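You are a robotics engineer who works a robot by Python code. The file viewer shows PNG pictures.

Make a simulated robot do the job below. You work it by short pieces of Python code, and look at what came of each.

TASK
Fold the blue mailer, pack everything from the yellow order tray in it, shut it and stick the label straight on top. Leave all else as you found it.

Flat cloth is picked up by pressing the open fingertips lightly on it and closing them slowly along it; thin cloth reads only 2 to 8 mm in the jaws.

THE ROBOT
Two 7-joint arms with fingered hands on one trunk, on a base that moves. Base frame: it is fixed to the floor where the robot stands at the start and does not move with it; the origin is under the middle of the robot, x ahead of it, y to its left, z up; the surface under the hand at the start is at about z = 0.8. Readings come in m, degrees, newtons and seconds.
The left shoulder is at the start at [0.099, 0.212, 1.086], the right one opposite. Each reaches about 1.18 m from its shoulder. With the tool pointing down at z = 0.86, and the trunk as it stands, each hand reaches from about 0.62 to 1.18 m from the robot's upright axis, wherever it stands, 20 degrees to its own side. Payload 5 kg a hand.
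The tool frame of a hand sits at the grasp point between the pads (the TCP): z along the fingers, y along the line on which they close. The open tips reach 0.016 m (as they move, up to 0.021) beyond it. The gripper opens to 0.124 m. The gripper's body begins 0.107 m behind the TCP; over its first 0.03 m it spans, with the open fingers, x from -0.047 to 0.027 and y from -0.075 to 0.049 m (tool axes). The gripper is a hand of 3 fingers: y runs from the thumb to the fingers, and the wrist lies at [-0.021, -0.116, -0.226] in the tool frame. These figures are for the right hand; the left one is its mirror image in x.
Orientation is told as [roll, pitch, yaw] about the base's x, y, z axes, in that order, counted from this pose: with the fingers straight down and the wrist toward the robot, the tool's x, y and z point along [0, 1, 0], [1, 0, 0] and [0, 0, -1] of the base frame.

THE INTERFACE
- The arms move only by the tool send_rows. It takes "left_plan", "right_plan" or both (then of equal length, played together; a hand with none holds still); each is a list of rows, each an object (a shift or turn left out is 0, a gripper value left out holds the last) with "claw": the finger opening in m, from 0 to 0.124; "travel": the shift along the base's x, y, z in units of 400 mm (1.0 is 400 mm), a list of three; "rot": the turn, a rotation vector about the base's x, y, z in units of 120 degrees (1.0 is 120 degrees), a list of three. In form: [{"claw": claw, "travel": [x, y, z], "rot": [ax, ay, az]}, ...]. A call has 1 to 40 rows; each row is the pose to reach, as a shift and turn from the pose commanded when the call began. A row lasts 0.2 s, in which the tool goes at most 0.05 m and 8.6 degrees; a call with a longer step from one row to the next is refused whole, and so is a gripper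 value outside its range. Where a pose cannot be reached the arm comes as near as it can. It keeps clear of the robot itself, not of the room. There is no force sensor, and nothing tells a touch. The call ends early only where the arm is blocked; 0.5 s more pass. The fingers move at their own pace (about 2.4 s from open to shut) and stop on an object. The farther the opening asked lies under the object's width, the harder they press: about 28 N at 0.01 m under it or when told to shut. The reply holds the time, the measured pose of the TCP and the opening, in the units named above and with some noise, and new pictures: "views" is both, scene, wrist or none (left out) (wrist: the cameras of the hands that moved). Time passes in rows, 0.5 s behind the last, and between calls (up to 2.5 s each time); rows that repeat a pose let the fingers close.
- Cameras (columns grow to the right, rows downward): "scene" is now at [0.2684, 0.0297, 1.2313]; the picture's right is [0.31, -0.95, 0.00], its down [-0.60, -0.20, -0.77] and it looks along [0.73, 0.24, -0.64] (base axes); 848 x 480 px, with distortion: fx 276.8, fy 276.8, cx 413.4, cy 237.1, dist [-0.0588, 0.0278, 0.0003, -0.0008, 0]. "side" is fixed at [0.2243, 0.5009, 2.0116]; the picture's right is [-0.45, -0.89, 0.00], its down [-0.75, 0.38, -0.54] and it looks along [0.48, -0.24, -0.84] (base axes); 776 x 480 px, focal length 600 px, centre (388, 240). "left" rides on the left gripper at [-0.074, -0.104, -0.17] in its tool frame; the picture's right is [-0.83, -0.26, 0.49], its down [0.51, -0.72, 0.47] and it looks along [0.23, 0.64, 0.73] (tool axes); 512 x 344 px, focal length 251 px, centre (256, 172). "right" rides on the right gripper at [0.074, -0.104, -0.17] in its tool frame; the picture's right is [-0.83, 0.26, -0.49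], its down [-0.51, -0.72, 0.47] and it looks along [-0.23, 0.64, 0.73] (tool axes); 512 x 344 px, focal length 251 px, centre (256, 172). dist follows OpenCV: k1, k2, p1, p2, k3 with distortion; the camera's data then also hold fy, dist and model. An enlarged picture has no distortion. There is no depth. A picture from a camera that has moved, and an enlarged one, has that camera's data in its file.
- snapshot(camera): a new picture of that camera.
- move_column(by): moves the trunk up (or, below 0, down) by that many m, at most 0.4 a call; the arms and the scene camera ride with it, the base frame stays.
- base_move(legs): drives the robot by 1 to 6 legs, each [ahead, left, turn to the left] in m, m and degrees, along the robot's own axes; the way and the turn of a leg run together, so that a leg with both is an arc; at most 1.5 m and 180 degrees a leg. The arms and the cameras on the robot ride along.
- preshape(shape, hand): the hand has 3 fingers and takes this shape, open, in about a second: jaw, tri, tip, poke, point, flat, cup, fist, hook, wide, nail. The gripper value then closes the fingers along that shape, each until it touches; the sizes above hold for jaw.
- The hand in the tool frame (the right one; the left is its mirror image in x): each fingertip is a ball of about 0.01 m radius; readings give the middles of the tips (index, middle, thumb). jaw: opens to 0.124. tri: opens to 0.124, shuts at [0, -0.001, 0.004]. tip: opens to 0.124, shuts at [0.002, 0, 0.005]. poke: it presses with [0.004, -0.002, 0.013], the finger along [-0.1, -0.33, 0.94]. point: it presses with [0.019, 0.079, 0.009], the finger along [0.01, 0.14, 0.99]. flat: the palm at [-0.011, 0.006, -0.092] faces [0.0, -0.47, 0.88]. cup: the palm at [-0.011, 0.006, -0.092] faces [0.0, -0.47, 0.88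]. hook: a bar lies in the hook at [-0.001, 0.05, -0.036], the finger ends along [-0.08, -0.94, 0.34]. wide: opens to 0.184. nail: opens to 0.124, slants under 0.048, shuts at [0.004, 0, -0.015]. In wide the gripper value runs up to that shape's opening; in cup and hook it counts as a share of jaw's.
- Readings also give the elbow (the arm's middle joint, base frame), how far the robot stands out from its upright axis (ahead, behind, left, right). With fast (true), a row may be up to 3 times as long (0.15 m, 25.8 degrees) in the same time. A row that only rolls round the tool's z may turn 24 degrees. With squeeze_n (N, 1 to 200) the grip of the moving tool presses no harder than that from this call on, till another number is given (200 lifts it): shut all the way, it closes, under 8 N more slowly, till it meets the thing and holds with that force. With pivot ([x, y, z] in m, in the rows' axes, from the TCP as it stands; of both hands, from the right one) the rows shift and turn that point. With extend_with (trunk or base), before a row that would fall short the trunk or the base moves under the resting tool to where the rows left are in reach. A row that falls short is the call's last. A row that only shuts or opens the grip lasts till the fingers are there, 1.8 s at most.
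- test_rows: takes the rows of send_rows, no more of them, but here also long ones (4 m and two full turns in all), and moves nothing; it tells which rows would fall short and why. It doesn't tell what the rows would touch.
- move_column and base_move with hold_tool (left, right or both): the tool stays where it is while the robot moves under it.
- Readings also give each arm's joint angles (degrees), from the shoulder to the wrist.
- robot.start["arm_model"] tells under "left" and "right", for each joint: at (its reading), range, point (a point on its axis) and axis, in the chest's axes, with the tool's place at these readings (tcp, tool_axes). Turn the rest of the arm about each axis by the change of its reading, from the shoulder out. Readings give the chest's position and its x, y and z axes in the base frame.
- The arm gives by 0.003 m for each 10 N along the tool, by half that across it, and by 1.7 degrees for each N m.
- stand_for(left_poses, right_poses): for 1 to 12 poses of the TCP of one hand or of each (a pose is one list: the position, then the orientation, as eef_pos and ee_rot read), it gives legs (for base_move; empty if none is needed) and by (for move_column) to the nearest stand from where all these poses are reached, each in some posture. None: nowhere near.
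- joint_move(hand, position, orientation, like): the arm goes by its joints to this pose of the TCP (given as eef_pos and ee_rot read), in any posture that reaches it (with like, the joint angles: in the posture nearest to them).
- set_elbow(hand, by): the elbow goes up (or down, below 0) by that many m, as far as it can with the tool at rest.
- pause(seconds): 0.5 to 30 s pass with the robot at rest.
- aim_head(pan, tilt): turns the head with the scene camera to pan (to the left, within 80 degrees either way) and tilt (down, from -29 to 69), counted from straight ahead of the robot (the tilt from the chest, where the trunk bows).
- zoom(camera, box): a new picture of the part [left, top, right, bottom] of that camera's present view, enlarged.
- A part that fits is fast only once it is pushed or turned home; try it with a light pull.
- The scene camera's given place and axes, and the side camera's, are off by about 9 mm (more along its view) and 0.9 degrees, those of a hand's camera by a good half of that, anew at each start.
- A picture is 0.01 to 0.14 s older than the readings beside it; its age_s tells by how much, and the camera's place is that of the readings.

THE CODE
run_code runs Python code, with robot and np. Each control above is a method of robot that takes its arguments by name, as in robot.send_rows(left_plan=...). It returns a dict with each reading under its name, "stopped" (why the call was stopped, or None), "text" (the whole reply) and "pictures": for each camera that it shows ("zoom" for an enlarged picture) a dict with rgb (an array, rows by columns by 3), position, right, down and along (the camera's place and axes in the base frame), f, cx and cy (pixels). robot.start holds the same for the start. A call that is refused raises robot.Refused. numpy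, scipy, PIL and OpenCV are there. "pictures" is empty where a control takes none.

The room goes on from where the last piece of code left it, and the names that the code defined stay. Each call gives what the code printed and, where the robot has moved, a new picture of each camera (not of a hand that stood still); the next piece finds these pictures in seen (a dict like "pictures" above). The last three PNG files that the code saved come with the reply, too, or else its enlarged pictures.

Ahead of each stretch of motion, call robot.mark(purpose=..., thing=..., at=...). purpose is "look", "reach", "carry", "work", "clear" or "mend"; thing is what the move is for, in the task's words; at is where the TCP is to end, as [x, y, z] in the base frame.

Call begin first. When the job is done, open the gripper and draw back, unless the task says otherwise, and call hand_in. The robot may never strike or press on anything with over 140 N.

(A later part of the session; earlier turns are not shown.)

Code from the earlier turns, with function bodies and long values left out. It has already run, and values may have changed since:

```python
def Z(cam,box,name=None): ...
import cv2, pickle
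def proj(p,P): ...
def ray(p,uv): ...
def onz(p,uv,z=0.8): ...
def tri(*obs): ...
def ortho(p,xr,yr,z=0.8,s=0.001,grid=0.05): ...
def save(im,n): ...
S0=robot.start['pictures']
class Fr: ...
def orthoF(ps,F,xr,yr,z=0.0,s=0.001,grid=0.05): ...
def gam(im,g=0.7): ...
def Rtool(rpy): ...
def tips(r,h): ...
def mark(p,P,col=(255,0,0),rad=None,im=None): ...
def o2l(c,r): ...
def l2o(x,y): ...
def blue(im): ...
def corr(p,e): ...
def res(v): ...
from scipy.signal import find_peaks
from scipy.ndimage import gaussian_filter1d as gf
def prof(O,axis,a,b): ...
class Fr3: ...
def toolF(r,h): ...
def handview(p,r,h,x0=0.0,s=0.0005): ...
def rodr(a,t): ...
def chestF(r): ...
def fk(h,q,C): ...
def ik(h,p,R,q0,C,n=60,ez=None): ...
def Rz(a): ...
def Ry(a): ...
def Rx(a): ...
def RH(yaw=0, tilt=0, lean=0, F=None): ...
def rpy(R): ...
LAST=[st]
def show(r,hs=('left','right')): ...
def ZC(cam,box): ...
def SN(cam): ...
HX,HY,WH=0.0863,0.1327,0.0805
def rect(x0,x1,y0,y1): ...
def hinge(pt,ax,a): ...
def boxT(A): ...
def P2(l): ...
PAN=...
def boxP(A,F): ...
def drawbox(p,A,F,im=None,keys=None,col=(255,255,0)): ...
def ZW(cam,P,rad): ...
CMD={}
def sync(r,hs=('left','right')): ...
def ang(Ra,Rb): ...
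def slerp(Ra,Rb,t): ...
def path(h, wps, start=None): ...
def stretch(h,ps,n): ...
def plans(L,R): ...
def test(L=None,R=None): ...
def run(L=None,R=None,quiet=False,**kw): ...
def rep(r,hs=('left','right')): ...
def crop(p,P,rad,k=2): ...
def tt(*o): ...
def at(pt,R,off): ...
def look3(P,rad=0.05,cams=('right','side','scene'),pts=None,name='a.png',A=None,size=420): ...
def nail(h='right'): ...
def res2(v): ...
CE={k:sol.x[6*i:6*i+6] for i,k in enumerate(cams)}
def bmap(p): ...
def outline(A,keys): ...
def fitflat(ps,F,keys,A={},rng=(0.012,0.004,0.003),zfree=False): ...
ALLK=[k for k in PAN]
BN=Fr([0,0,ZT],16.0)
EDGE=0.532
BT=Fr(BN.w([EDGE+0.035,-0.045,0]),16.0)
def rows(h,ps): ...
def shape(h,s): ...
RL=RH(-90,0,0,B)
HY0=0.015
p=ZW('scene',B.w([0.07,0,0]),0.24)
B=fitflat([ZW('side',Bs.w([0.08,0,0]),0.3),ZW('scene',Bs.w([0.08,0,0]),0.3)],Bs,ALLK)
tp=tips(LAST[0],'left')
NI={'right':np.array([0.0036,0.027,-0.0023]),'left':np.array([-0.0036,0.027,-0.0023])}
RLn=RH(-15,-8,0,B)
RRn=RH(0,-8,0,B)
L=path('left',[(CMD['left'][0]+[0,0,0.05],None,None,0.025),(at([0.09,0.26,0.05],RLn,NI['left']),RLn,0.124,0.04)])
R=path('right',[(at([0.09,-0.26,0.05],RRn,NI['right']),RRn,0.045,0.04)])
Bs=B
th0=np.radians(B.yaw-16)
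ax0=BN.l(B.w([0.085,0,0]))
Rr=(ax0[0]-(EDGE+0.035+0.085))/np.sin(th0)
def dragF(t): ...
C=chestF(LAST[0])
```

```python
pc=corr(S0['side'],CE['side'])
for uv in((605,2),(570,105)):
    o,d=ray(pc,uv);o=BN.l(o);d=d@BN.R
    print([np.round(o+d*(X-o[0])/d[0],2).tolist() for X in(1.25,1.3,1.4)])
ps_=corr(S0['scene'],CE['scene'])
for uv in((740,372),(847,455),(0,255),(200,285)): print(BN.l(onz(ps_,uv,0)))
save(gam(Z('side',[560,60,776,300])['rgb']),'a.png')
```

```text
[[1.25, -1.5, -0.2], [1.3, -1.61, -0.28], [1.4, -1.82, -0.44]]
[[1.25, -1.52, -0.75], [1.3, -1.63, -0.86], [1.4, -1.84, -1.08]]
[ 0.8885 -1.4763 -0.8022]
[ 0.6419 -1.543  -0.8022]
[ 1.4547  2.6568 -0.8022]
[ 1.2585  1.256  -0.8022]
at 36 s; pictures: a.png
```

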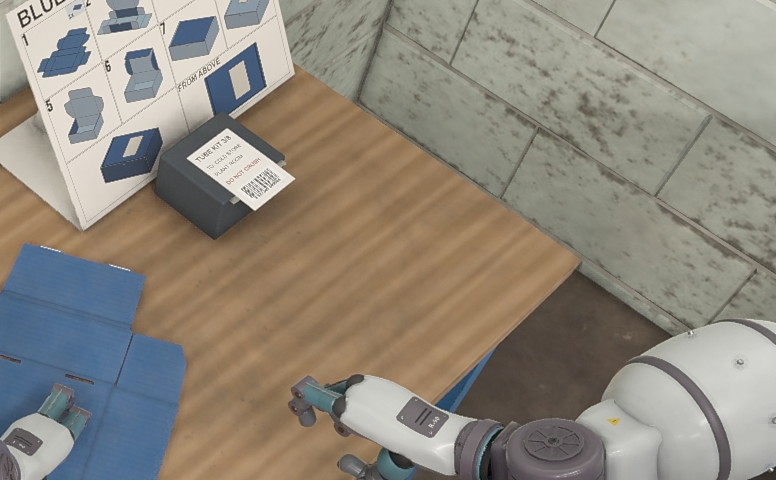

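```python
r=run(L,R,quiet=True);shape('left','nail')
L=path('left',[(at([0.091,0.26,0.025],RLn,NI['left']),RLn,0.045,0.004),(at([0.091,0.26,-0.0035],RLn,NI['left']),RLn,0.045,0.006)])
R=path('right',[(at([0.091,-0.26,-0.0035],RRn,NI['right']),RRn,0.045,0.005)])
r=run(L,R)
def inail(h): return toolF(LAST[0],h).w(NI[h])
print(B.l(inail('left'))*1000,B.l(inail('right'))*1000)
ps=look3(inail('left'),0.04,cams=('left','side'),pts=inail('left'));ps=look3(inail('right'),0.04,cams=('right','side'),pts=inail('right'),name='b.png')
```

```text
left nail None 0.1166 [[-0.2, 70.6, 3.4], [13.1, -3.5, -50.0], [0.5, -73.1, 2.9]]
t 44.6
  left box [ 66.3 270.9  -2. ] err [0.5 0.4 0. ] 0.3deg w 0.0448 q [ 51.  33. -21. 103.  23. -90.  38.] el [0.15 0.48 0.9 ]
     tips [[99.0, 259.2, 8.7], [73.6, 282.0, 55.2], [35.0, 276.6, 18.5]] tool [[-2.8, 32.8, -15.3], [12.4, -3.8, -57.3], [-2.7, -34.3, -15.9]]
  right box [  63.1 -264.7   -2.6] err [-0.8 -1.1 -0.6] 0.2deg w 0.0456 q [ 99.  18. -79.  36.  83. -52. -15.] el [ 0.59 -0.21  1.13]
     tips [[96.8, -261.7, 8.3], [67.1, -277.4, 54.5], [32.8, -262.2, 19.0]] tool [[2.9, 31.9, -15.4], [-12.8, -4.0, -57.1], [2.5, -33.0, -17.2]]
[ 91.5139 260.3227  -3.4204] [  90.1888 -261.0347   -4.0391]
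at 45 s; pictures: scene, right, left, side, a.png, b.png
```

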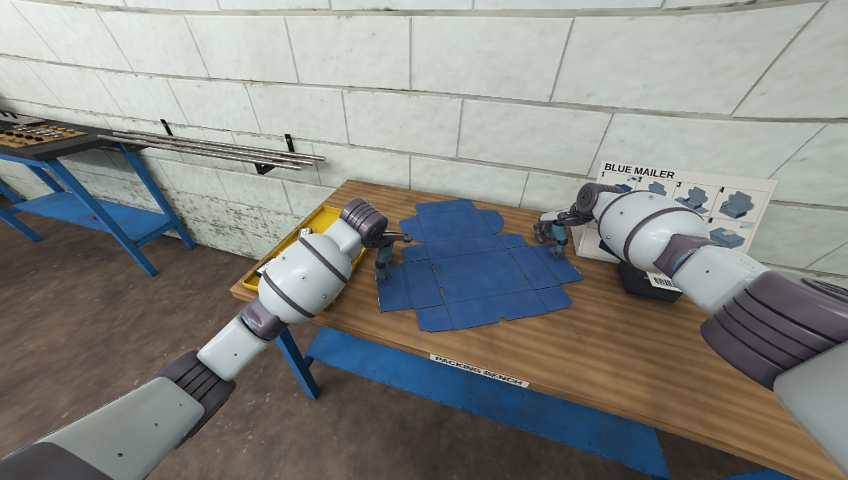

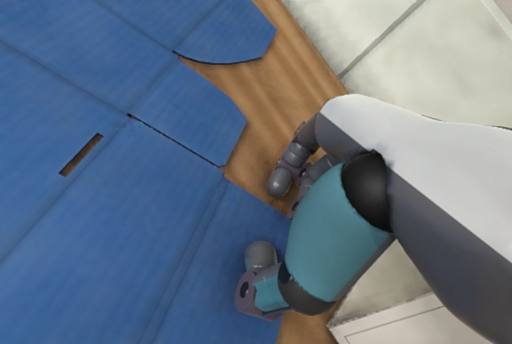

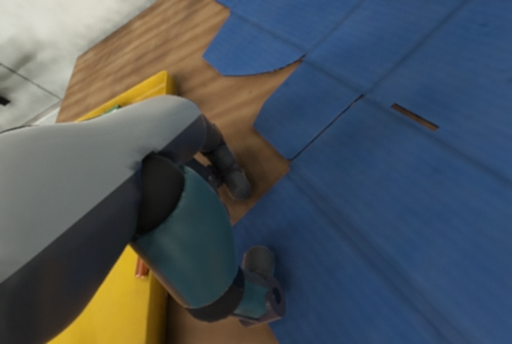

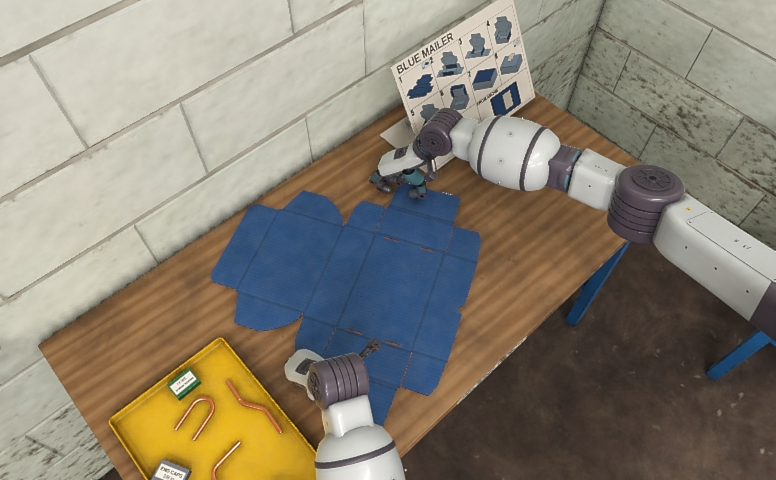

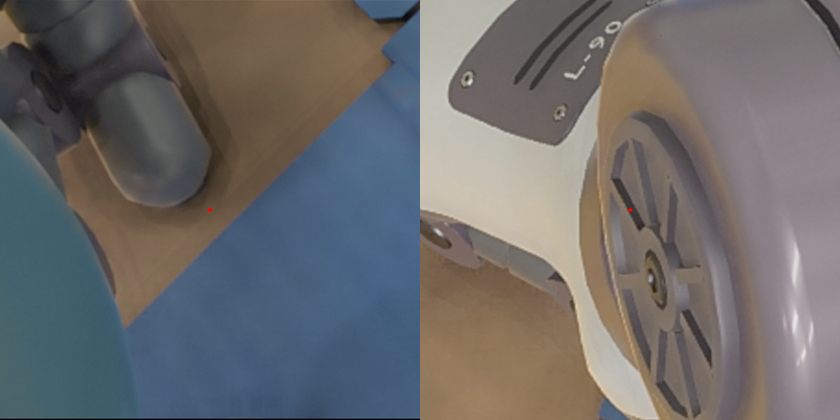

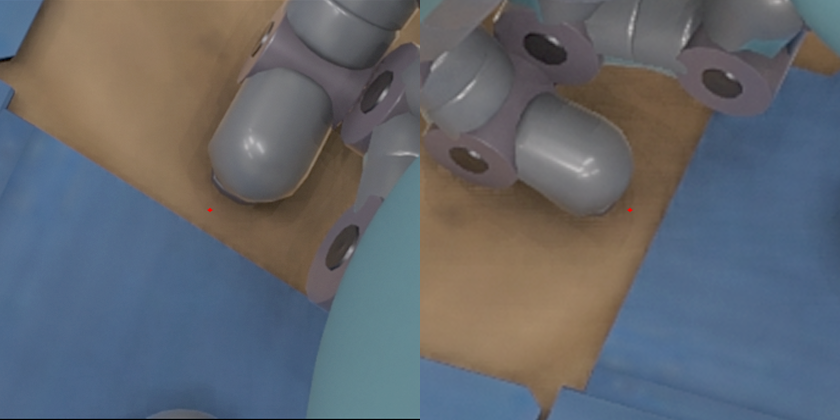

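```python
def pullrows(ts,zn=-0.0055):
    L=[];R=[]
    for t in ts:
        F=dragF(t);a=RH(-15,-8,0,F);b=RH(0,-8,0,F)
        L.append([F.w([0.080,0.26,zn])-a@NI['left'],a,0.045]);R.append([F.w([0.080,-0.26,zn])-b@NI['right'],b,0.045])
    return L,R
L,R=pullrows([0,0.015,0.04,0.08,0.13,0.18,0.23,0.28,0.33])
L=[[at([0.087,0.26,-0.0055],RLn,NI['left']),RLn,0.045]]+L;R=[[at([0.087,-0.26,-0.0055],RRn,NI['right']),RRn,0.045]]+R
robot.mark(purpose='work',thing='blue mailer',at=list(R[-1][0]))
B=dragF(0.33);r=run(L,R)
print(B.o,B.yaw)
p=ZW('scene',B.w([0.07,0,0]),0.24);save(drawbox(p,{},B),'a.png')
```

```text
t 47.1
  left box [ 55.3 271.1  -2.3] err [0.6 0.7 1.7] 0.8deg w 0.044 q [ 47.  36. -21. 110.  28. -87.  32.] el [0.1 0.5 0.9]
     tips [[86.8, 259.9, 7.5], [62.0, 282.4, 55.0], [23.8, 277.0, 17.8]] tool [[-2.6, 31.8, -13.9], [12.4, -3.8, -57.3], [-2.7, -34.3, -15.9]]
  right box [  55.7 -263.6   -2.5] err [ 2.7 -0.   1.5] 0.4deg w 0.045 q [ 97.  40. -85.  76.  68. -51.  20.] el [ 0.56 -0.39  1.13]
     tips [[89.3, -260.7, 8.5], [59.2, -276.2, 54.7], [25.2, -261.0, 18.9]] tool [[2.9, 31.9, -15.4], [-12.8, -4.0, -57.1], [2.5, -33.0, -17.2]]
[0.7152 0.1677 0.8022] 35.34498232006936
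at 47 s; pictures: scene, right, left, side, a.png
```

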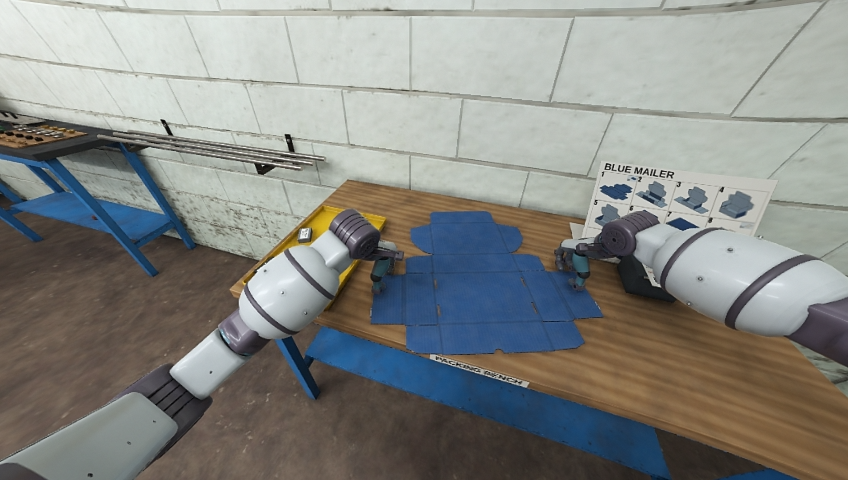

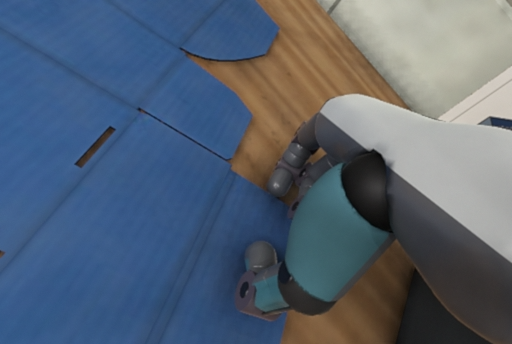

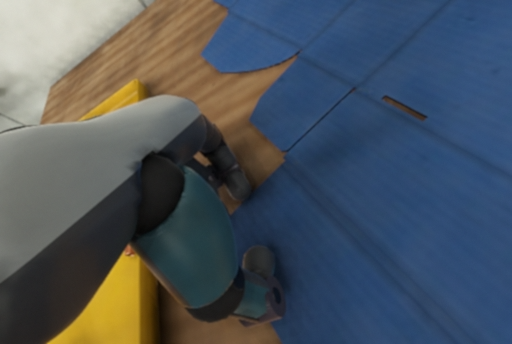

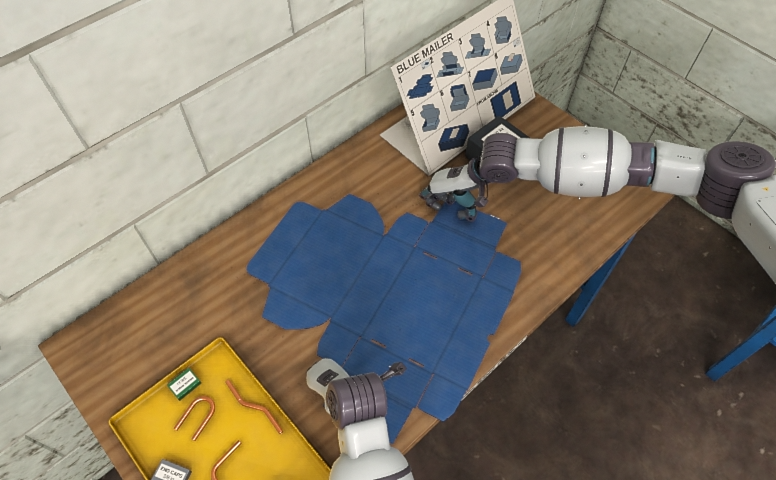

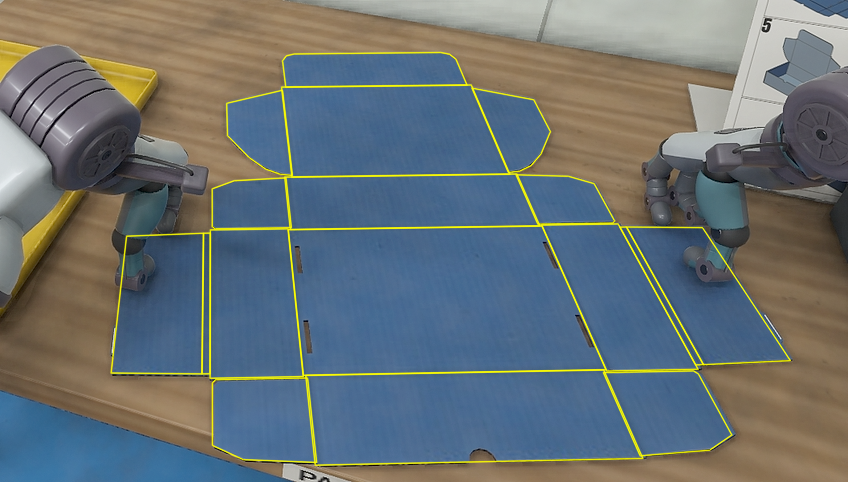

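```python
L,R=pullrows([0.36,0.41,0.47,0.53,0.59,0.65,0.71,0.77,0.83,0.88,0.93,0.97,0.99,1.0])
robot.mark(purpose='work',thing='blue mailer',at=list(R[-1][0]))
B=dragF(1.0);r=run(L,R)
print(B.o,B.yaw)
B=fitflat([ZW('side',B.w([0.08,0,0]),0.3),ZW('scene',B.w([0.08,0,0]),0.3)],B,ALLK)
p=ZW('scene',B.w([0.03,0,0]),0.24);save(drawbox(p,{},B),'a.png')
```

```text
t 50.4
  left box [ 56.3 269.8  -3. ] err [ 1.5 -0.6  1. ] 0.5deg w 0.0447 q [ 39.  44. -18. 118.  39. -81.  19.] el [0.04 0.53 0.91]
     tips [[87.8, 258.8, 6.6], [63.1, 281.0, 54.3], [24.7, 275.5, 17.2]] tool [[-2.6, 31.8, -13.9], [12.4, -3.8, -57.3], [-2.7, -34.3, -15.9]]
  right box [  53.7 -264.1   -3.5] err [ 0.8 -0.5  0.5] 0.3deg w 0.045 q [ 89.  64. -86. 120.  42. -64.  66.] el [ 0.45 -0.56  1.14]
     tips [[87.4, -261.2, 7.4], [57.5, -276.8, 53.6], [23.3, -261.7, 18.0]] tool [[2.9, 31.9, -15.4], [-12.8, -4.0, -57.1], [2.5, -33.0, -17.2]]
[0.5548 0.1223 0.8022] 16.0
fit n 616 med res mm 0.38 o [0.5551 0.118  0.8022] yaw 16.01 bench [ 0.5662 -0.0395]
at 50 s; pictures: scene, right, left, side, a.png
```

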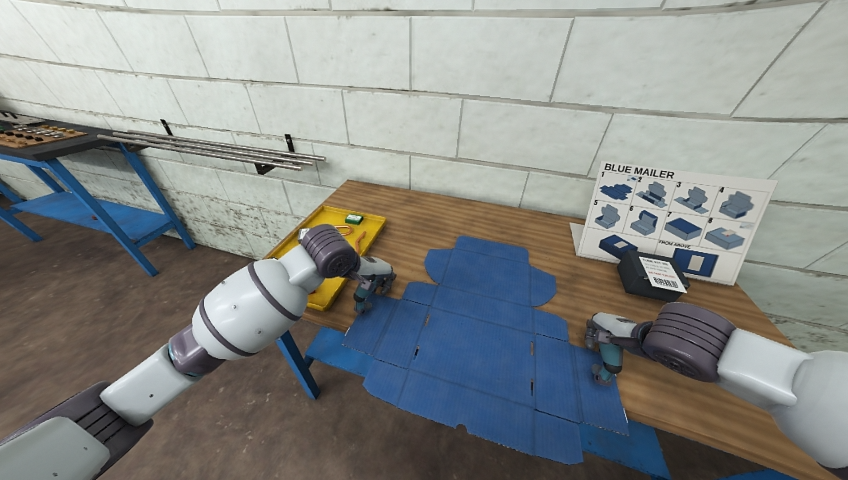

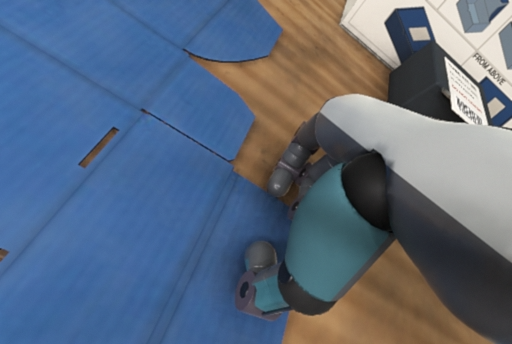

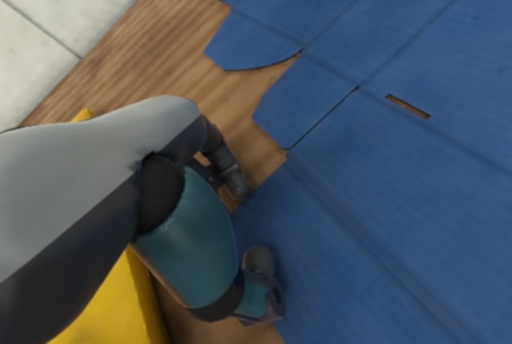

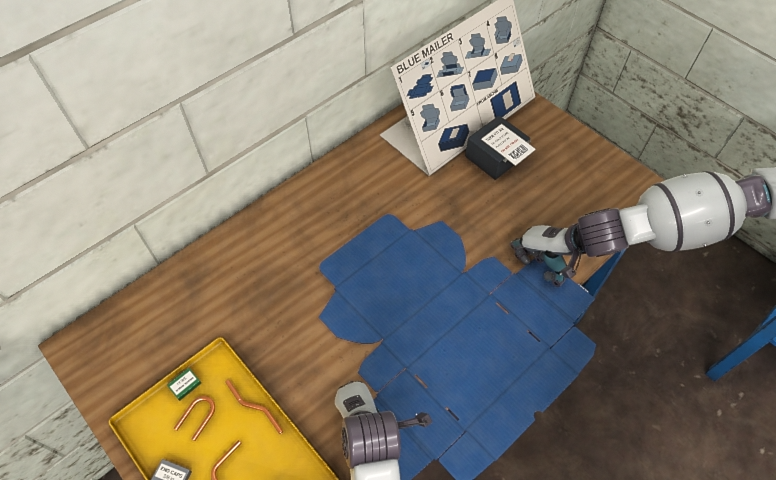

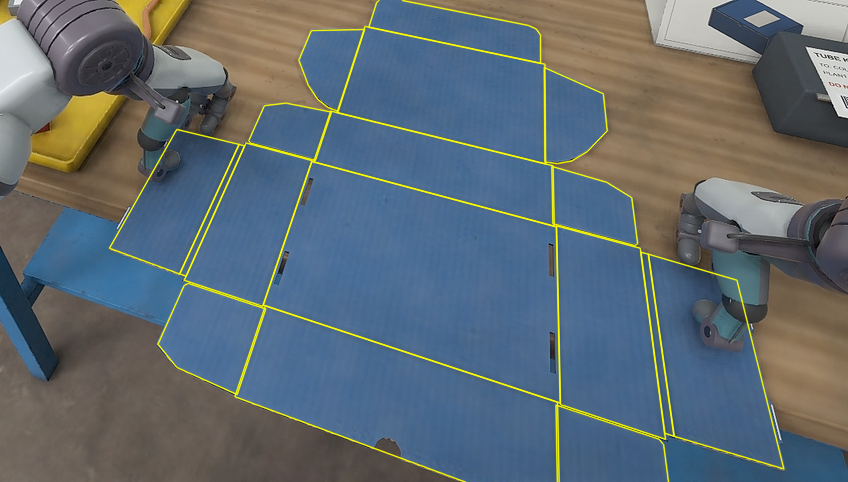

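```python
def chain(*pts):
    out=[]
    for (a,ra),(b,rb) in zip(pts[:-1],pts[1:]):
        a=np.array(a,float);b=np.array(b,float);n=max(1,int(np.linalg.norm(b-a)/8))
        for t in np.linspace(0,1,n+1): out.append(np.r_[a+(b-a)*t,ra+(rb-ra)*t])
    return out
def handS(h,shp,c):
    c=c*1000;S={}
    if shp=='nail':
        g=c/2+10.3
        S['thumb']=chain(((2.5,-g,-17),10),((1,-g-25,-24),12))+[np.array([3,-g+6,-5.5,1.5])]
        S['thumb2']=chain(((1,-g-25,-24),12),((0,-g*0.7-27,-65),15),((0,-g*0.35-27,-90),22),((0,-27,-115),18))
        S['index']=chain(((3,g,-15),10),((4,g+20,-21),10))+[np.array([3.5,g-6,-3.5,1.5])]
        S['index2']=chain(((4,g+20,-21),10),((5,g*0.8+40,-44),12),((8,44,-88),13))
        S['mid']=chain(((-13,-4,-57),10),((-13,5,-39),10),((-14,33,-41),12),((-17,46,-90),13))
    else:
        g=c/2+10
        S['thumb']=chain(((0,-g,4),10),((0,-g*0.72-10,-20),12))+[np.array([0,-g-9,13,1.5])]
        S['thumb2']=chain(((0,-g*0.72-10,-20),12),((0,-g*0.38-20,-60),16),((0,-g*0.2-22,-88),22),((0,-27,-115),18))
        for n,x in(('index',8.5),('mid',-16)):
            S[n]=chain(((x,g,4.5),10),((x,g*0.93+9,-14),10))+[np.array([x,g+6,15,1.5])]
            S[n+'2']=chain(((x,g*0.93+9,-14),10),((x,g*0.55+29,-41),12),((x,45,-89),13))
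    S['palm']=chain(((7,35,-100),18),((0,-65,-155),22))+chain(((-17,35,-100),18),((-22,-65,-155),22))
    S['wrist']=chain(((-21,-80,-178),35),((-21,-116,-226),50))+[np.array([20,-116,-226,45.]),np.array([-55,-116,-226,45.])]
    S['cam']=chain(((10,-85,-178),9),((70,-108,-178),9))+[np.array([77,-112,-179,21.])]
    S={k:np.array(v)/1000 for k,v in S.items()}
    if h=='left':
        for v in S.values(): v[:,0]*=-1
    return S
SHP={'left':'nail','right':'nail'}
def handW(h,pose,shp=None,q=None):
    p,R,c=pose;S={k:np.c_[v[:,:3]@R.T+p,v[:,3]] for k,v in handS(h,shp or SHP[h],c).items()}
    if q is not None:
        pts=fk(h,q,CH[0])[2];w,e=pts[5],pts[3]
        S['fore']=np.array([np.r_[w+(e-w)*t,r] for t,r in((.1,.045),(.2,.05),(.3,.07),(.4,.078),(.5,.07),(.65,.045),(.8,.05),(1,.07))])
    return S
CH=[chestF(LAST[0])]
def dpoly(X,P):
    n=np.cross(P[1]-P[0],P[2]-P[0]);n=np.cross(P[1]-P[0],P[-1]-P[0]) if np.linalg.norm(n)<1e-9 else n;n/=np.linalg.norm(n)
    hgt=(X-P[0])@n;ins=np.ones(len(X),bool);d=np.full(len(X),9.)
    for a,b in zip(P,np.roll(P,-1,0)):
        e=b-a;ins&=np.cross(e,X-a)@n>=0;t=np.clip((X-a)@e/(e@e),0,1);d=np.minimum(d,np.linalg.norm(X-a-t[:,None]*e,axis=1))
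    return np.where(ins,np.abs(hgt),d)
def clear(S,A,F=None,other=None,thr=0.012):
    F=F or B;out=[];BP=boxP(A,F)
    for k,v in S.items():
        for n,P in BP.items():
            d=(dpoly(v[:,:3],P)-v[:,3]).min()-0.001
            if d<thr: out.append((d,k+'-'+n))
        X=BN.l(v[:,:3]);d=(np.hypot(np.maximum(0,EDGE-X[:,0]),np.maximum(0,X[:,2]+0.0022))-v[:,3]).min()
        if d<thr: out.append((d,k+'-bench'))
        if other:
            for n,u in other.items():
                d=(np.linalg.norm(v[:,None,:3]-u[None,:,:3],axis=2)-v[:,None,3]-u[None,:,3]).min()
                if d<0.03: out.append((d,k+'~'+n))
    return ' '.join('%s:%.0f'%(n,d*1000) for d,n in sorted(out)[:7])
TB={'right':np.array([0.0025,-0.033,-0.017]),'left':np.array([-0.0025,-0.033,-0.017])}
IB={'right':np.array([0.003,0.032,-0.015]),'left':np.array([-0.003,0.032,-0.015])}
def frontpose(th,y=-0.075,rho=0.067,off=0.0125,yaw=10):
    t=np.radians(th);tilt=35-25*np.clip(th/110,0,1);Rt=RH(yaw,tilt,0,B)
    pt=[-HX-rho*np.cos(t)-off*np.sin(t),y,-0.001+rho*np.sin(t)-off*np.cos(t)]
    return [at(pt,Rt,TB['right']),Rt,0.045]
RLh=RH(-85,0,0,B);holdL=[B.w([0.015,0.075,0.0005]),RLh,0.045]
C=chestF(LAST[0]);CH[0]=Fr3(C.o+BN.d([-0.19,0,0]),C.R)
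qL,e,pts=ik('left',holdL[0],holdL[1],[80,30,-50,90,70,-80,-40],CH[0],ez=1.1);print(np.round(qL),e,BN.l(pts[3]))
SL=handW('left',holdL,q=qL);print(clear(SL,{'F':120,'K':90}))
q=LAST[0]['right_joint angles']
for th in(-3,0,30,60,90,110,125):
    ps=frontpose(th);q,e,pts=ik('right',ps[0],ps[1],q,CH[0]);print(th,np.round(q),'%.3f'%e,clear(handW('right',ps,q=q),{'F':max(0,th)},other=SL))
```

```text
[ 90.  36. -76.  80.  98. -59. -51.] 4.656938985162663e-16 [0.2482 0.4267 0.2785]
wrist-dL:-18 index-base:1 thumb-base:3 index-bench:5 thumb-bench:7 index2-base:10 thumb-oL:11
-3 [ 66.  48. -82. 123. -28. -63.  89.] 0.000 index-F:4 thumb2-F:4 thumb-F:6 index-base:10 mid-F:12
0 [ 62.  48. -77. 123. -27. -62.  86.] 0.000 thumb-F:2 thumb2-F:4 index-F:7
30 [ 65.  48. -73. 126. -12. -66.  77.] 0.000 thumb-F:2 thumb2-F:11
60 [ 70.  47. -70. 126.   2. -69.  70.] 0.000 thumb-F:2
90 [ 75.  44. -69. 121.  15. -70.  65.] 0.000 thumb-F:2
110 [ 79.  43. -70. 116.  23. -70.  62.] 0.000 thumb-F:0
125 [ 79.  42. -70. 113.  23. -69.  61.] 0.000 thumb-F:-1
at 50 s; pictures: none, as the robot has not moved
```

```python
L=path('left',[(CMD['left'][0]+B.d([0.004,0,0.02]),None,None,0.02),(B.w([0.02,0.13,0.04]),RH(-65,0,0,B),None,0.04),(B.w([0.015,0.075,0.012]),RLh,None,0.025),(B.w([0.015,0.075,-0.0055]),RLh,None,0.006)])
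Rw=RH(10,35,0,B)
R=path('right',[(CMD['right'][0]+B.d([0.004,0,0.02]),None,None,0.02),(B.w([0.03,-0.16,0.075]),Rw,None,0.02)])
print(clear(handW('right',R[-1]),{},other=handW('left',L[-1])))
robot.mark(purpose='reach',thing='blue mailer',at=list(L[-1][0]))
r=run(L,R)
r=robot.base_move(legs=[[-0.19,0,0.5]],hold_tool='left');LAST[0]=r;print(r['stopped'],r['robot x, y, heading']);sync(r,['right']);rep(r)
CH[0]=chestF(r)
```

```text
t 54.6
  left box [16.5 75.1 -4.4] err [1.5 0.1 1.1] 0.5deg w 0.045 q [ 53.  36. -37. 112.  70. -79. -38.] el [0.14 0.5  0.91]
     tips [[15.5, 42.9, 10.7], [28.4, 80.5, 52.9], [10.8, 109.2, 11.2]] tool [[-3.8, 32.1, -14.8], [12.4, -3.8, -57.3], [-2.7, -34.3, -15.9]]
  right box [  29.4 -160.4   73.9] err [-0.6 -0.4 -1.1] 0.4deg w 0.0451 q [ 74.  65. -86. 137. -22. -63.  92.] el [ 0.41 -0.58  1.09]
     tips [[46.1, -154.4, 104.7], [-3.7, -179.0, 118.6], [-7.4, -164.3, 69.2]] tool [[2.9, 31.9, -15.4], [-12.8, -4.0, -57.1], [2.5, -33.0, -17.2]]
None [-0.177, -0.0854, 16.2]
t 58.8
  left box [16.8 76.9 -3.4] err [1.8 1.9 2.1] 0.7deg w 0.0452 q [ 70.  24. -39.  79.  73. -81. -54.] el [0.1  0.39 0.95]
     tips [[17.1, 44.1, 12.1], [29.0, 82.4, 53.8], [11.0, 111.0, 12.1]] tool [[-2.8, 32.8, -15.1], [12.4, -3.8, -57.3], [-2.7, -34.3, -15.9]]
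  right box [-155.  -152.5   74.6] err [0. 0. 0.] 0.0deg w 0.0451 q [ 74.  65. -86. 137. -22. -63.  92.] el [ 0.24 -0.62  1.09]
     tips [[-138.4, -146.4, 105.4], [-188.0, -171.5, 119.3], [-191.7, -156.8, 69.9]] tool [[2.9, 31.9, -15.4], [-12.8, -4.0, -57.1], [2.5, -33.0, -17.2]]
at 59 s; pictures: scene, right, left, side
```

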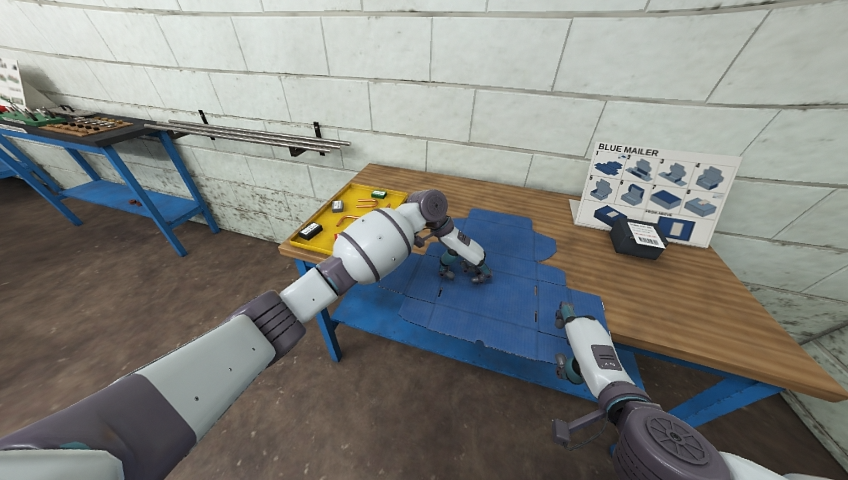

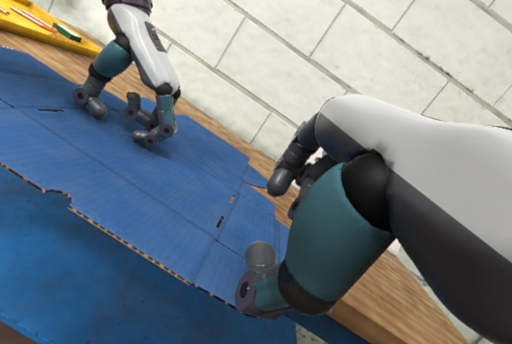

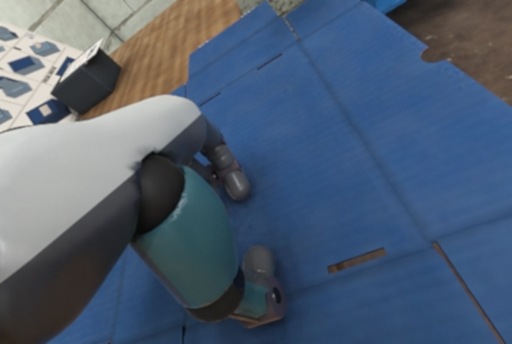

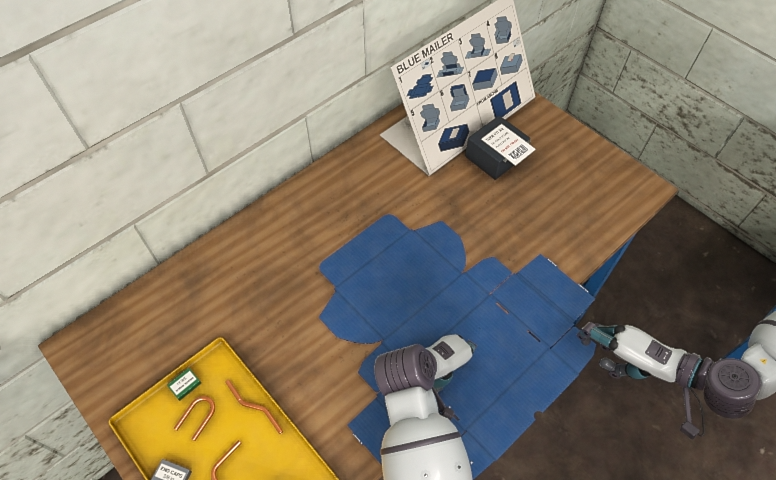

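```python
B=fitflat([ZW('side',B.w([0.08,0,0]),0.3),ZW('scene',B.w([0.08,0,0]),0.3)],B,ALLK)
p0=frontpose(-3)
R=path('right',[(p0[0]+B.d([-0.035,-0.02,0.035]),p0[1],None,0.03),(p0[0]+B.d([-0.032,0,0.0]),None,None,0.02),(p0[0],None,None,0.012)])
for ps in R[::2]: print(clear(handW('right',ps),{}))
L=path('left',[(CMD['left'][0]+[0,0,-0.002],None,None,0.01)])
robot.mark(purpose='reach',thing='front wall of the blue mailer',at=list(R[-1][0]))
run(L,R,quiet=True)
R=[frontpose(t) for t in(2,8,16,24,32,40,46)]
robot.mark(purpose='work',thing='front wall of the blue mailer',at=list(R[-1][0]))
r=run(None,R)
def views(A,cams=('scene','side'),c=(0,0,0.03),rad=0.17,name='a.png',keys=None):
    ims=[];ps=[]
    for cam in cams:
        p=ZW(cam,B.w(c),rad) if cam in('scene','side') else SN(cam);ps.append(p)
        im=drawbox(p,A,B,keys=keys) if A is not None else gam(p['rgb']);ims.append(cv2.resize(im,None,fx=480/im.shape[0],fy=480/im.shape[0]))
    save(np.hstack(ims),name);return ps
ps=views({'F':45},cams=('scene','left'))
```

```text
fit n 564 med res mm 0.43 o [0.5549 0.1183 0.8022] yaw 16.01 bench [ 0.566  -0.0393]


thumb-F:8
index-F:4 thumb-F:7 mid-F:12
index-F:4 thumb2-F:4 thumb-F:6 index-base:10 mid-F:12
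t 62.9
  left box [18.7 76.5  1.1] err [3.4 1.7 8.6] 1.3deg w 0.0457 q [ 70.  24. -38.  79.  73. -81. -54.] el [0.1  0.39 0.95]
     tips [[18.9, 43.0, 16.3], [30.6, 82.6, 58.3], [12.6, 109.4, 17.0]] tool [[-3.1, 33.6, -14.6], [12.4, -3.8, -57.3], [-2.8, -33.1, -16.5]]
  right box [-108.   -70.8   35.1] err [-3.1  0.2 -1.7] 0.5deg w 0.0451 q [ 79.  50. -86. 127.  -5. -68.  84.] el [ 0.3  -0.52  1.05]
     tips [[-86.4, -63.9, 62.5], [-132.9, -88.4, 85.2], [-145.2, -75.0, 35.0]] tool [[2.9, 31.9, -15.4], [-12.8, -4.0, -57.1], [2.6, -33.9, -15.6]]
at 63 s; pictures: scene, right, left, side, a.png
```

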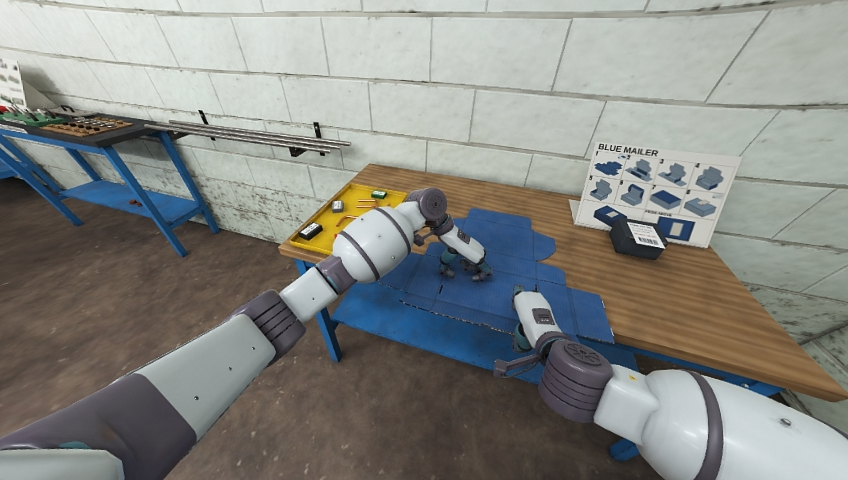

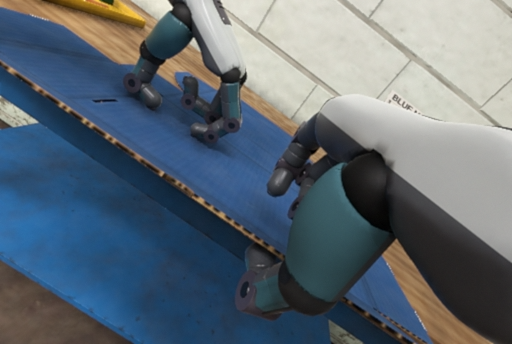

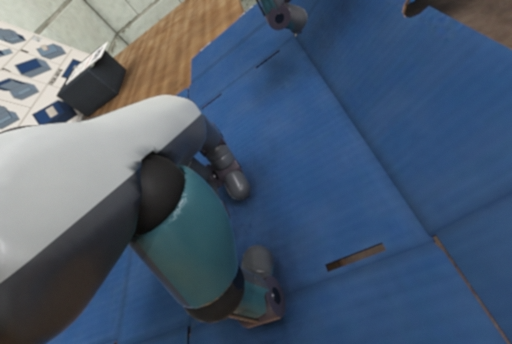

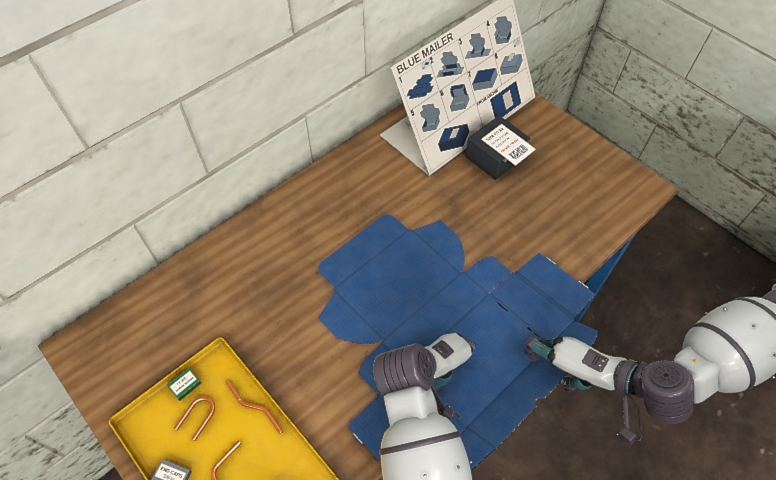

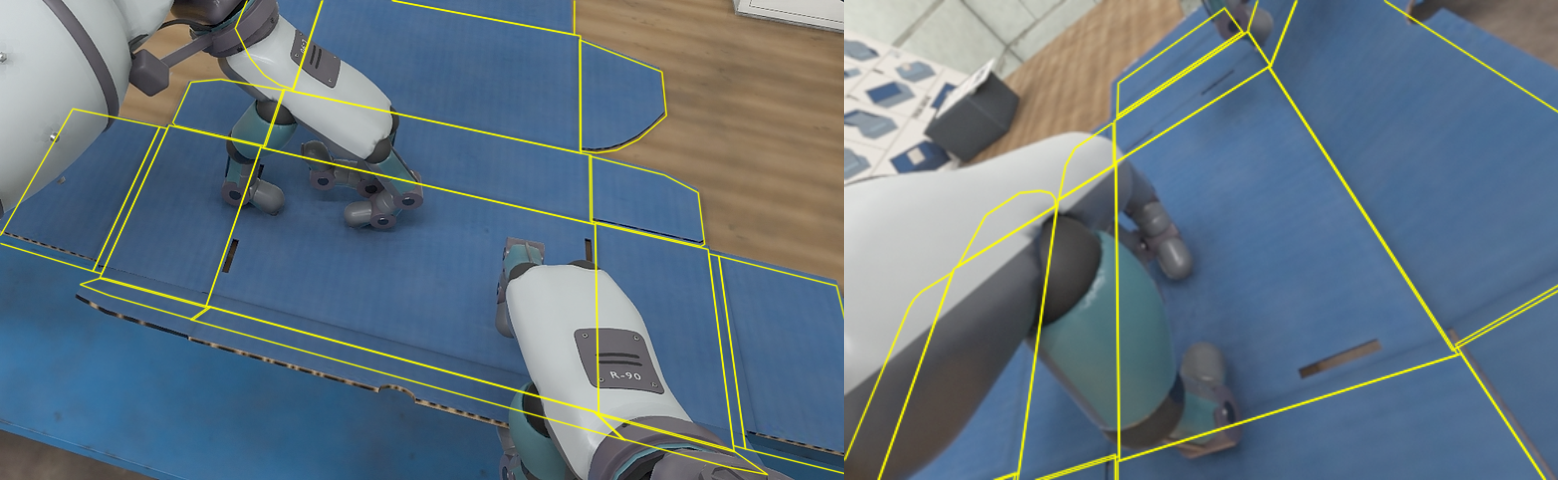

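```python
R=[frontpose(t) for t in(52,60,70,80,90,99,107,113,117)]
robot.mark(purpose='work',thing='front wall of the blue mailer',at=list(R[-1][0]))
r=run(None,R)
ps=views({'F':112},cams=('scene','side'))
```

```text
t 65.3
  left box [18.  76.6 -3.2] err [2.7 1.8 4.3] 1.0deg w 0.0442 q [ 70.  24. -38.  79.  73. -81. -54.] el [0.1  0.39 0.95]
     tips [[17.8, 43.5, 10.9], [30.0, 82.4, 54.0], [13.2, 109.6, 12.5]] tool [[-3.4, 33.1, -13.6], [12.4, -3.8, -57.3], [-1.6, -33.1, -16.2]]
  right box [-33.4 -68.9  54.8] err [-1.7  2.4  1.4] 0.1deg w 0.0443 q [ 90.  45. -83. 116.  24. -66.  71.] el [ 0.35 -0.48  1.09]
     tips [[-5.5, -61.1, 75.5], [-44.7, -83.9, 110.4], [-68.5, -71.7, 65.5]] tool [[2.9, 31.9, -15.4], [-12.8, -4.0, -57.1], [3.4, -32.7, -16.6]]
at 65 s; pictures: scene, right, left, side, a.png
```

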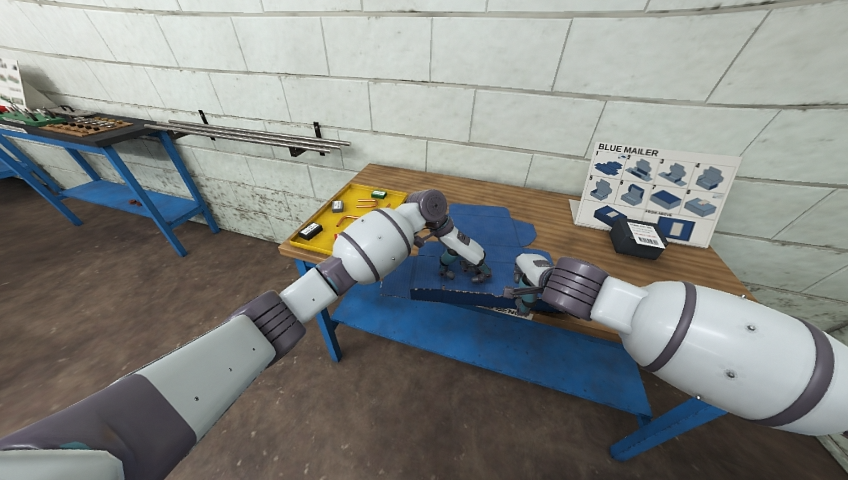

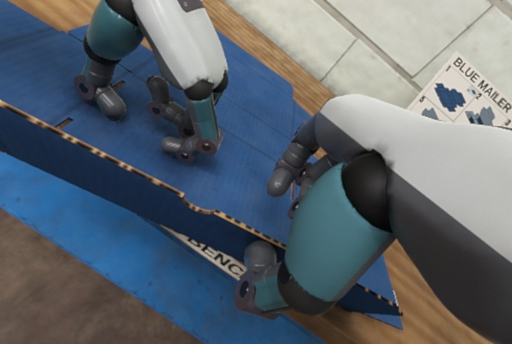

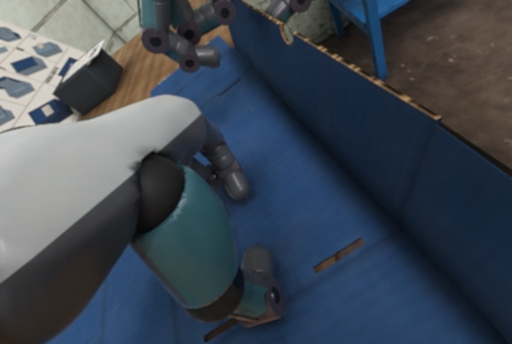

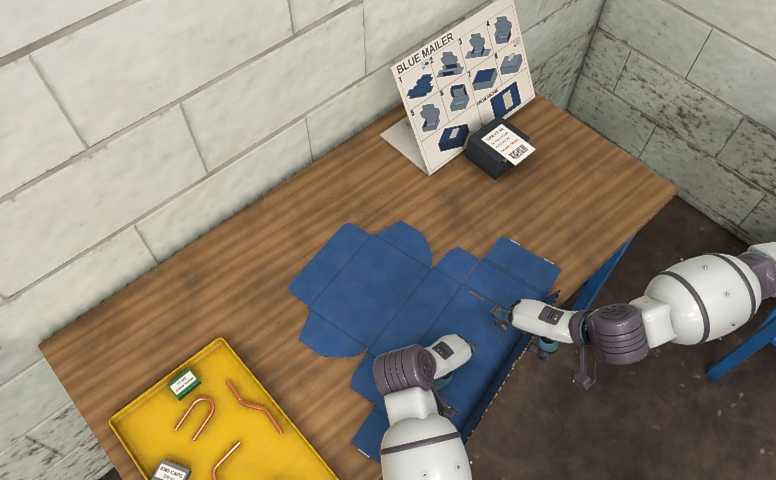

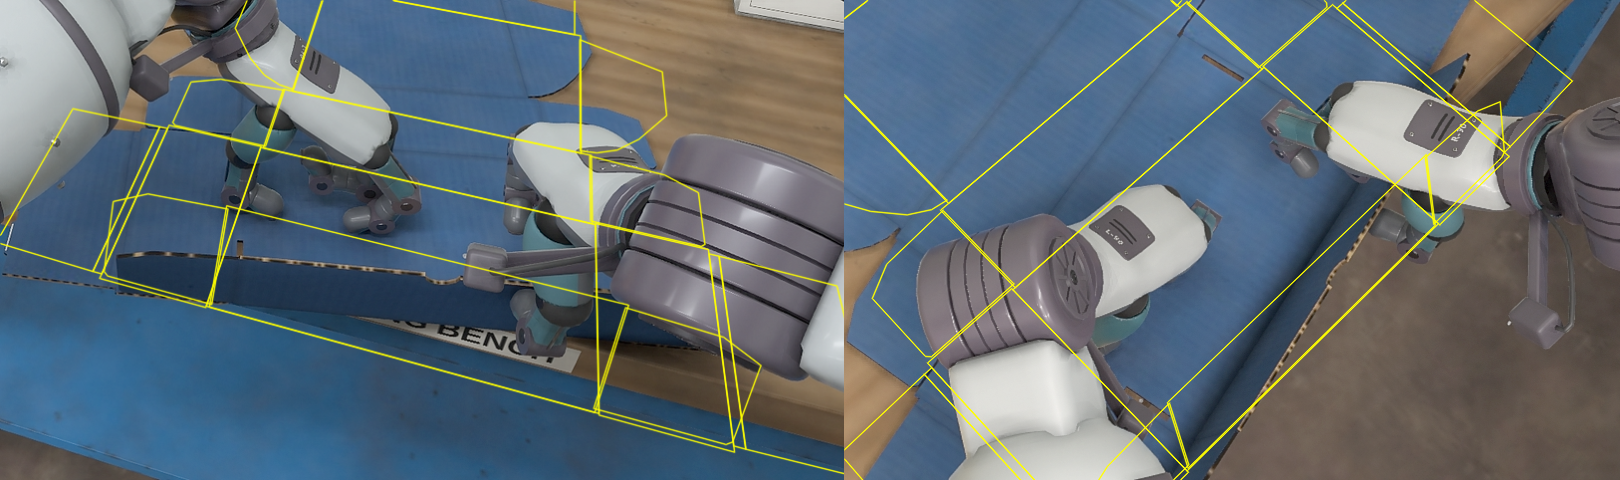

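```python
FLATK=['lid','tuck','dL','dR','eKL','eKR','oL','oR','iL','iR']
piv=B.w([0.015,0.075,0]);g=Fr([0,0,0],B.yaw+12);g=Fr(piv-g.d([0.005,0.075,0]),g.yaw)
pS=[ZW('side',B.w([0.08,0,0]),0.3),ZW('scene',B.w([0.08,0,0]),0.3)]
B=fitflat(pS,g,FLATK,rng=(0.025,0.012,0.004,0.003))
def gmap(p):
    f=cv2.GaussianBlur(p['rgb'].astype(np.float32),(0,0),1.0);f=np.sqrt(f+4)
    return cv2.Sobel(f,cv2.CV_32F,1,0),cv2.Sobel(f,cv2.CV_32F,0,1)
def edgepts(k,step=0.004):
    P=PAN[k];out=[];tg=[]
    for a,b in zip(P,np.roll(P,-1,0)):
        l=np.linalg.norm(b-a)
        for s in np.arange(step/2,l,step): out.append(a+(b-a)*s/l);tg.append((b-a)/l)
    return np.array(out),np.array(tg)
EP={k:edgepts(k) for k in PAN}
def score(ps,A,F,keys):
    T=boxT(A);P=np.vstack([EP[k][0]@T[k][:3,:3].T+T[k][:3,3] for k in keys]);D=np.vstack([EP[k][1]@T[k][:3,:3].T for k in keys]);tot=0
    for p in ps:
        if 'g' not in p: p['g']=gmap(p)
        uv=proj(p,F.w(P));t=proj(p,F.w(P+D*0.001))-uv;ln=np.linalg.norm(t,axis=1);t/=ln[:,None]+1e-9
        h,w=p['rgb'].shape[:2];ok=(uv[:,0]>1)&(uv[:,0]<w-2)&(uv[:,1]>1)&(uv[:,1]<h-2)&((F.w(P)-p['position'])@p['along']>0.02)
        ij=np.round(uv[ok]-.5).astype(int);gx=p['g'][0][ij[:,1],ij[:,0]];gy=p['g'][1][ij[:,1],ij[:,0]];t=t[ok]
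        gn=np.linalg.norm(gx*t[:,1:2]-gy*t[:,0:1],axis=1);gt=np.linalg.norm(gx*t[:,0:1]+gy*t[:,1:2],axis=1)
        tot+=(np.tanh(np.maximum(0,gn-1.5*gt)/6)*np.minimum(1,ln[ok]/np.median(ln))).sum()
    return tot
def scan(ps,A,j,lo,hi,keys=None,F=None):
    xs=np.arange(lo,hi,0.5);s=gf(np.array([score(ps,{**A,j:x},F or B,keys or [j]) for x in xs]),2)
    pk,_=find_peaks(s);pk=sorted(pk,key=lambda i:-s[i])[:3];A[j]=float(xs[pk[0]]) if pk else float(xs[np.argmax(s)])
    print(j,[(xs[i],round(s[i]-np.median(s),1)) for i in pk]);return A[j]
A={}
ps=[ZW('scene',B.w([0,0,0.03]),0.17),ZW('side',B.w([0,0,0.03]),0.17),SN('left'),SN('right')]
scan(ps,A,'F',40,130,['F','eFL','eFR']);rep(LAST[0])
ps=views(A,cams=('scene','side'))
```

```text
fit n 460 med res mm 0.42 o [0.5873 0.134  0.8022] yaw 28.12 bench [ 0.6015 -0.0331]
F [(np.float64(72.0), np.float64(91.5)), (np.float64(50.0), np.float64(29.9)), (np.float64(89.0), np.float64(24.3))]
t 65.3
  left box [-2.4 72.5 -3.2] err [3.1 1.2 4.3] 1.0deg w 0.0442 q [ 70.  24. -38.  79.  73. -81. -54.] el [0.1  0.39 0.95]
     tips [[-9.5, 40.2, 10.9], [10.7, 75.7, 54.0], [-0.1, 105.8, 12.5]] tool [[-3.4, 33.1, -13.6], [12.4, -3.8, -57.3], [-1.6, -33.1, -16.2]]
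  right box [-83.1 -59.   54.8] err [-1.2  2.7  1.4] 0.1deg w 0.0443 q [ 90.  45. -83. 116.  24. -66.  71.] el [ 0.35 -0.48  1.09]
     tips [[-54.2, -57.2, 75.5], [-97.3, -71.3, 110.4], [-118.0, -54.3, 65.5]] tool [[2.9, 31.9, -15.4], [-12.8, -4.0, -57.1], [3.4, -32.7, -16.6]]
at 65 s; pictures: a.png
```

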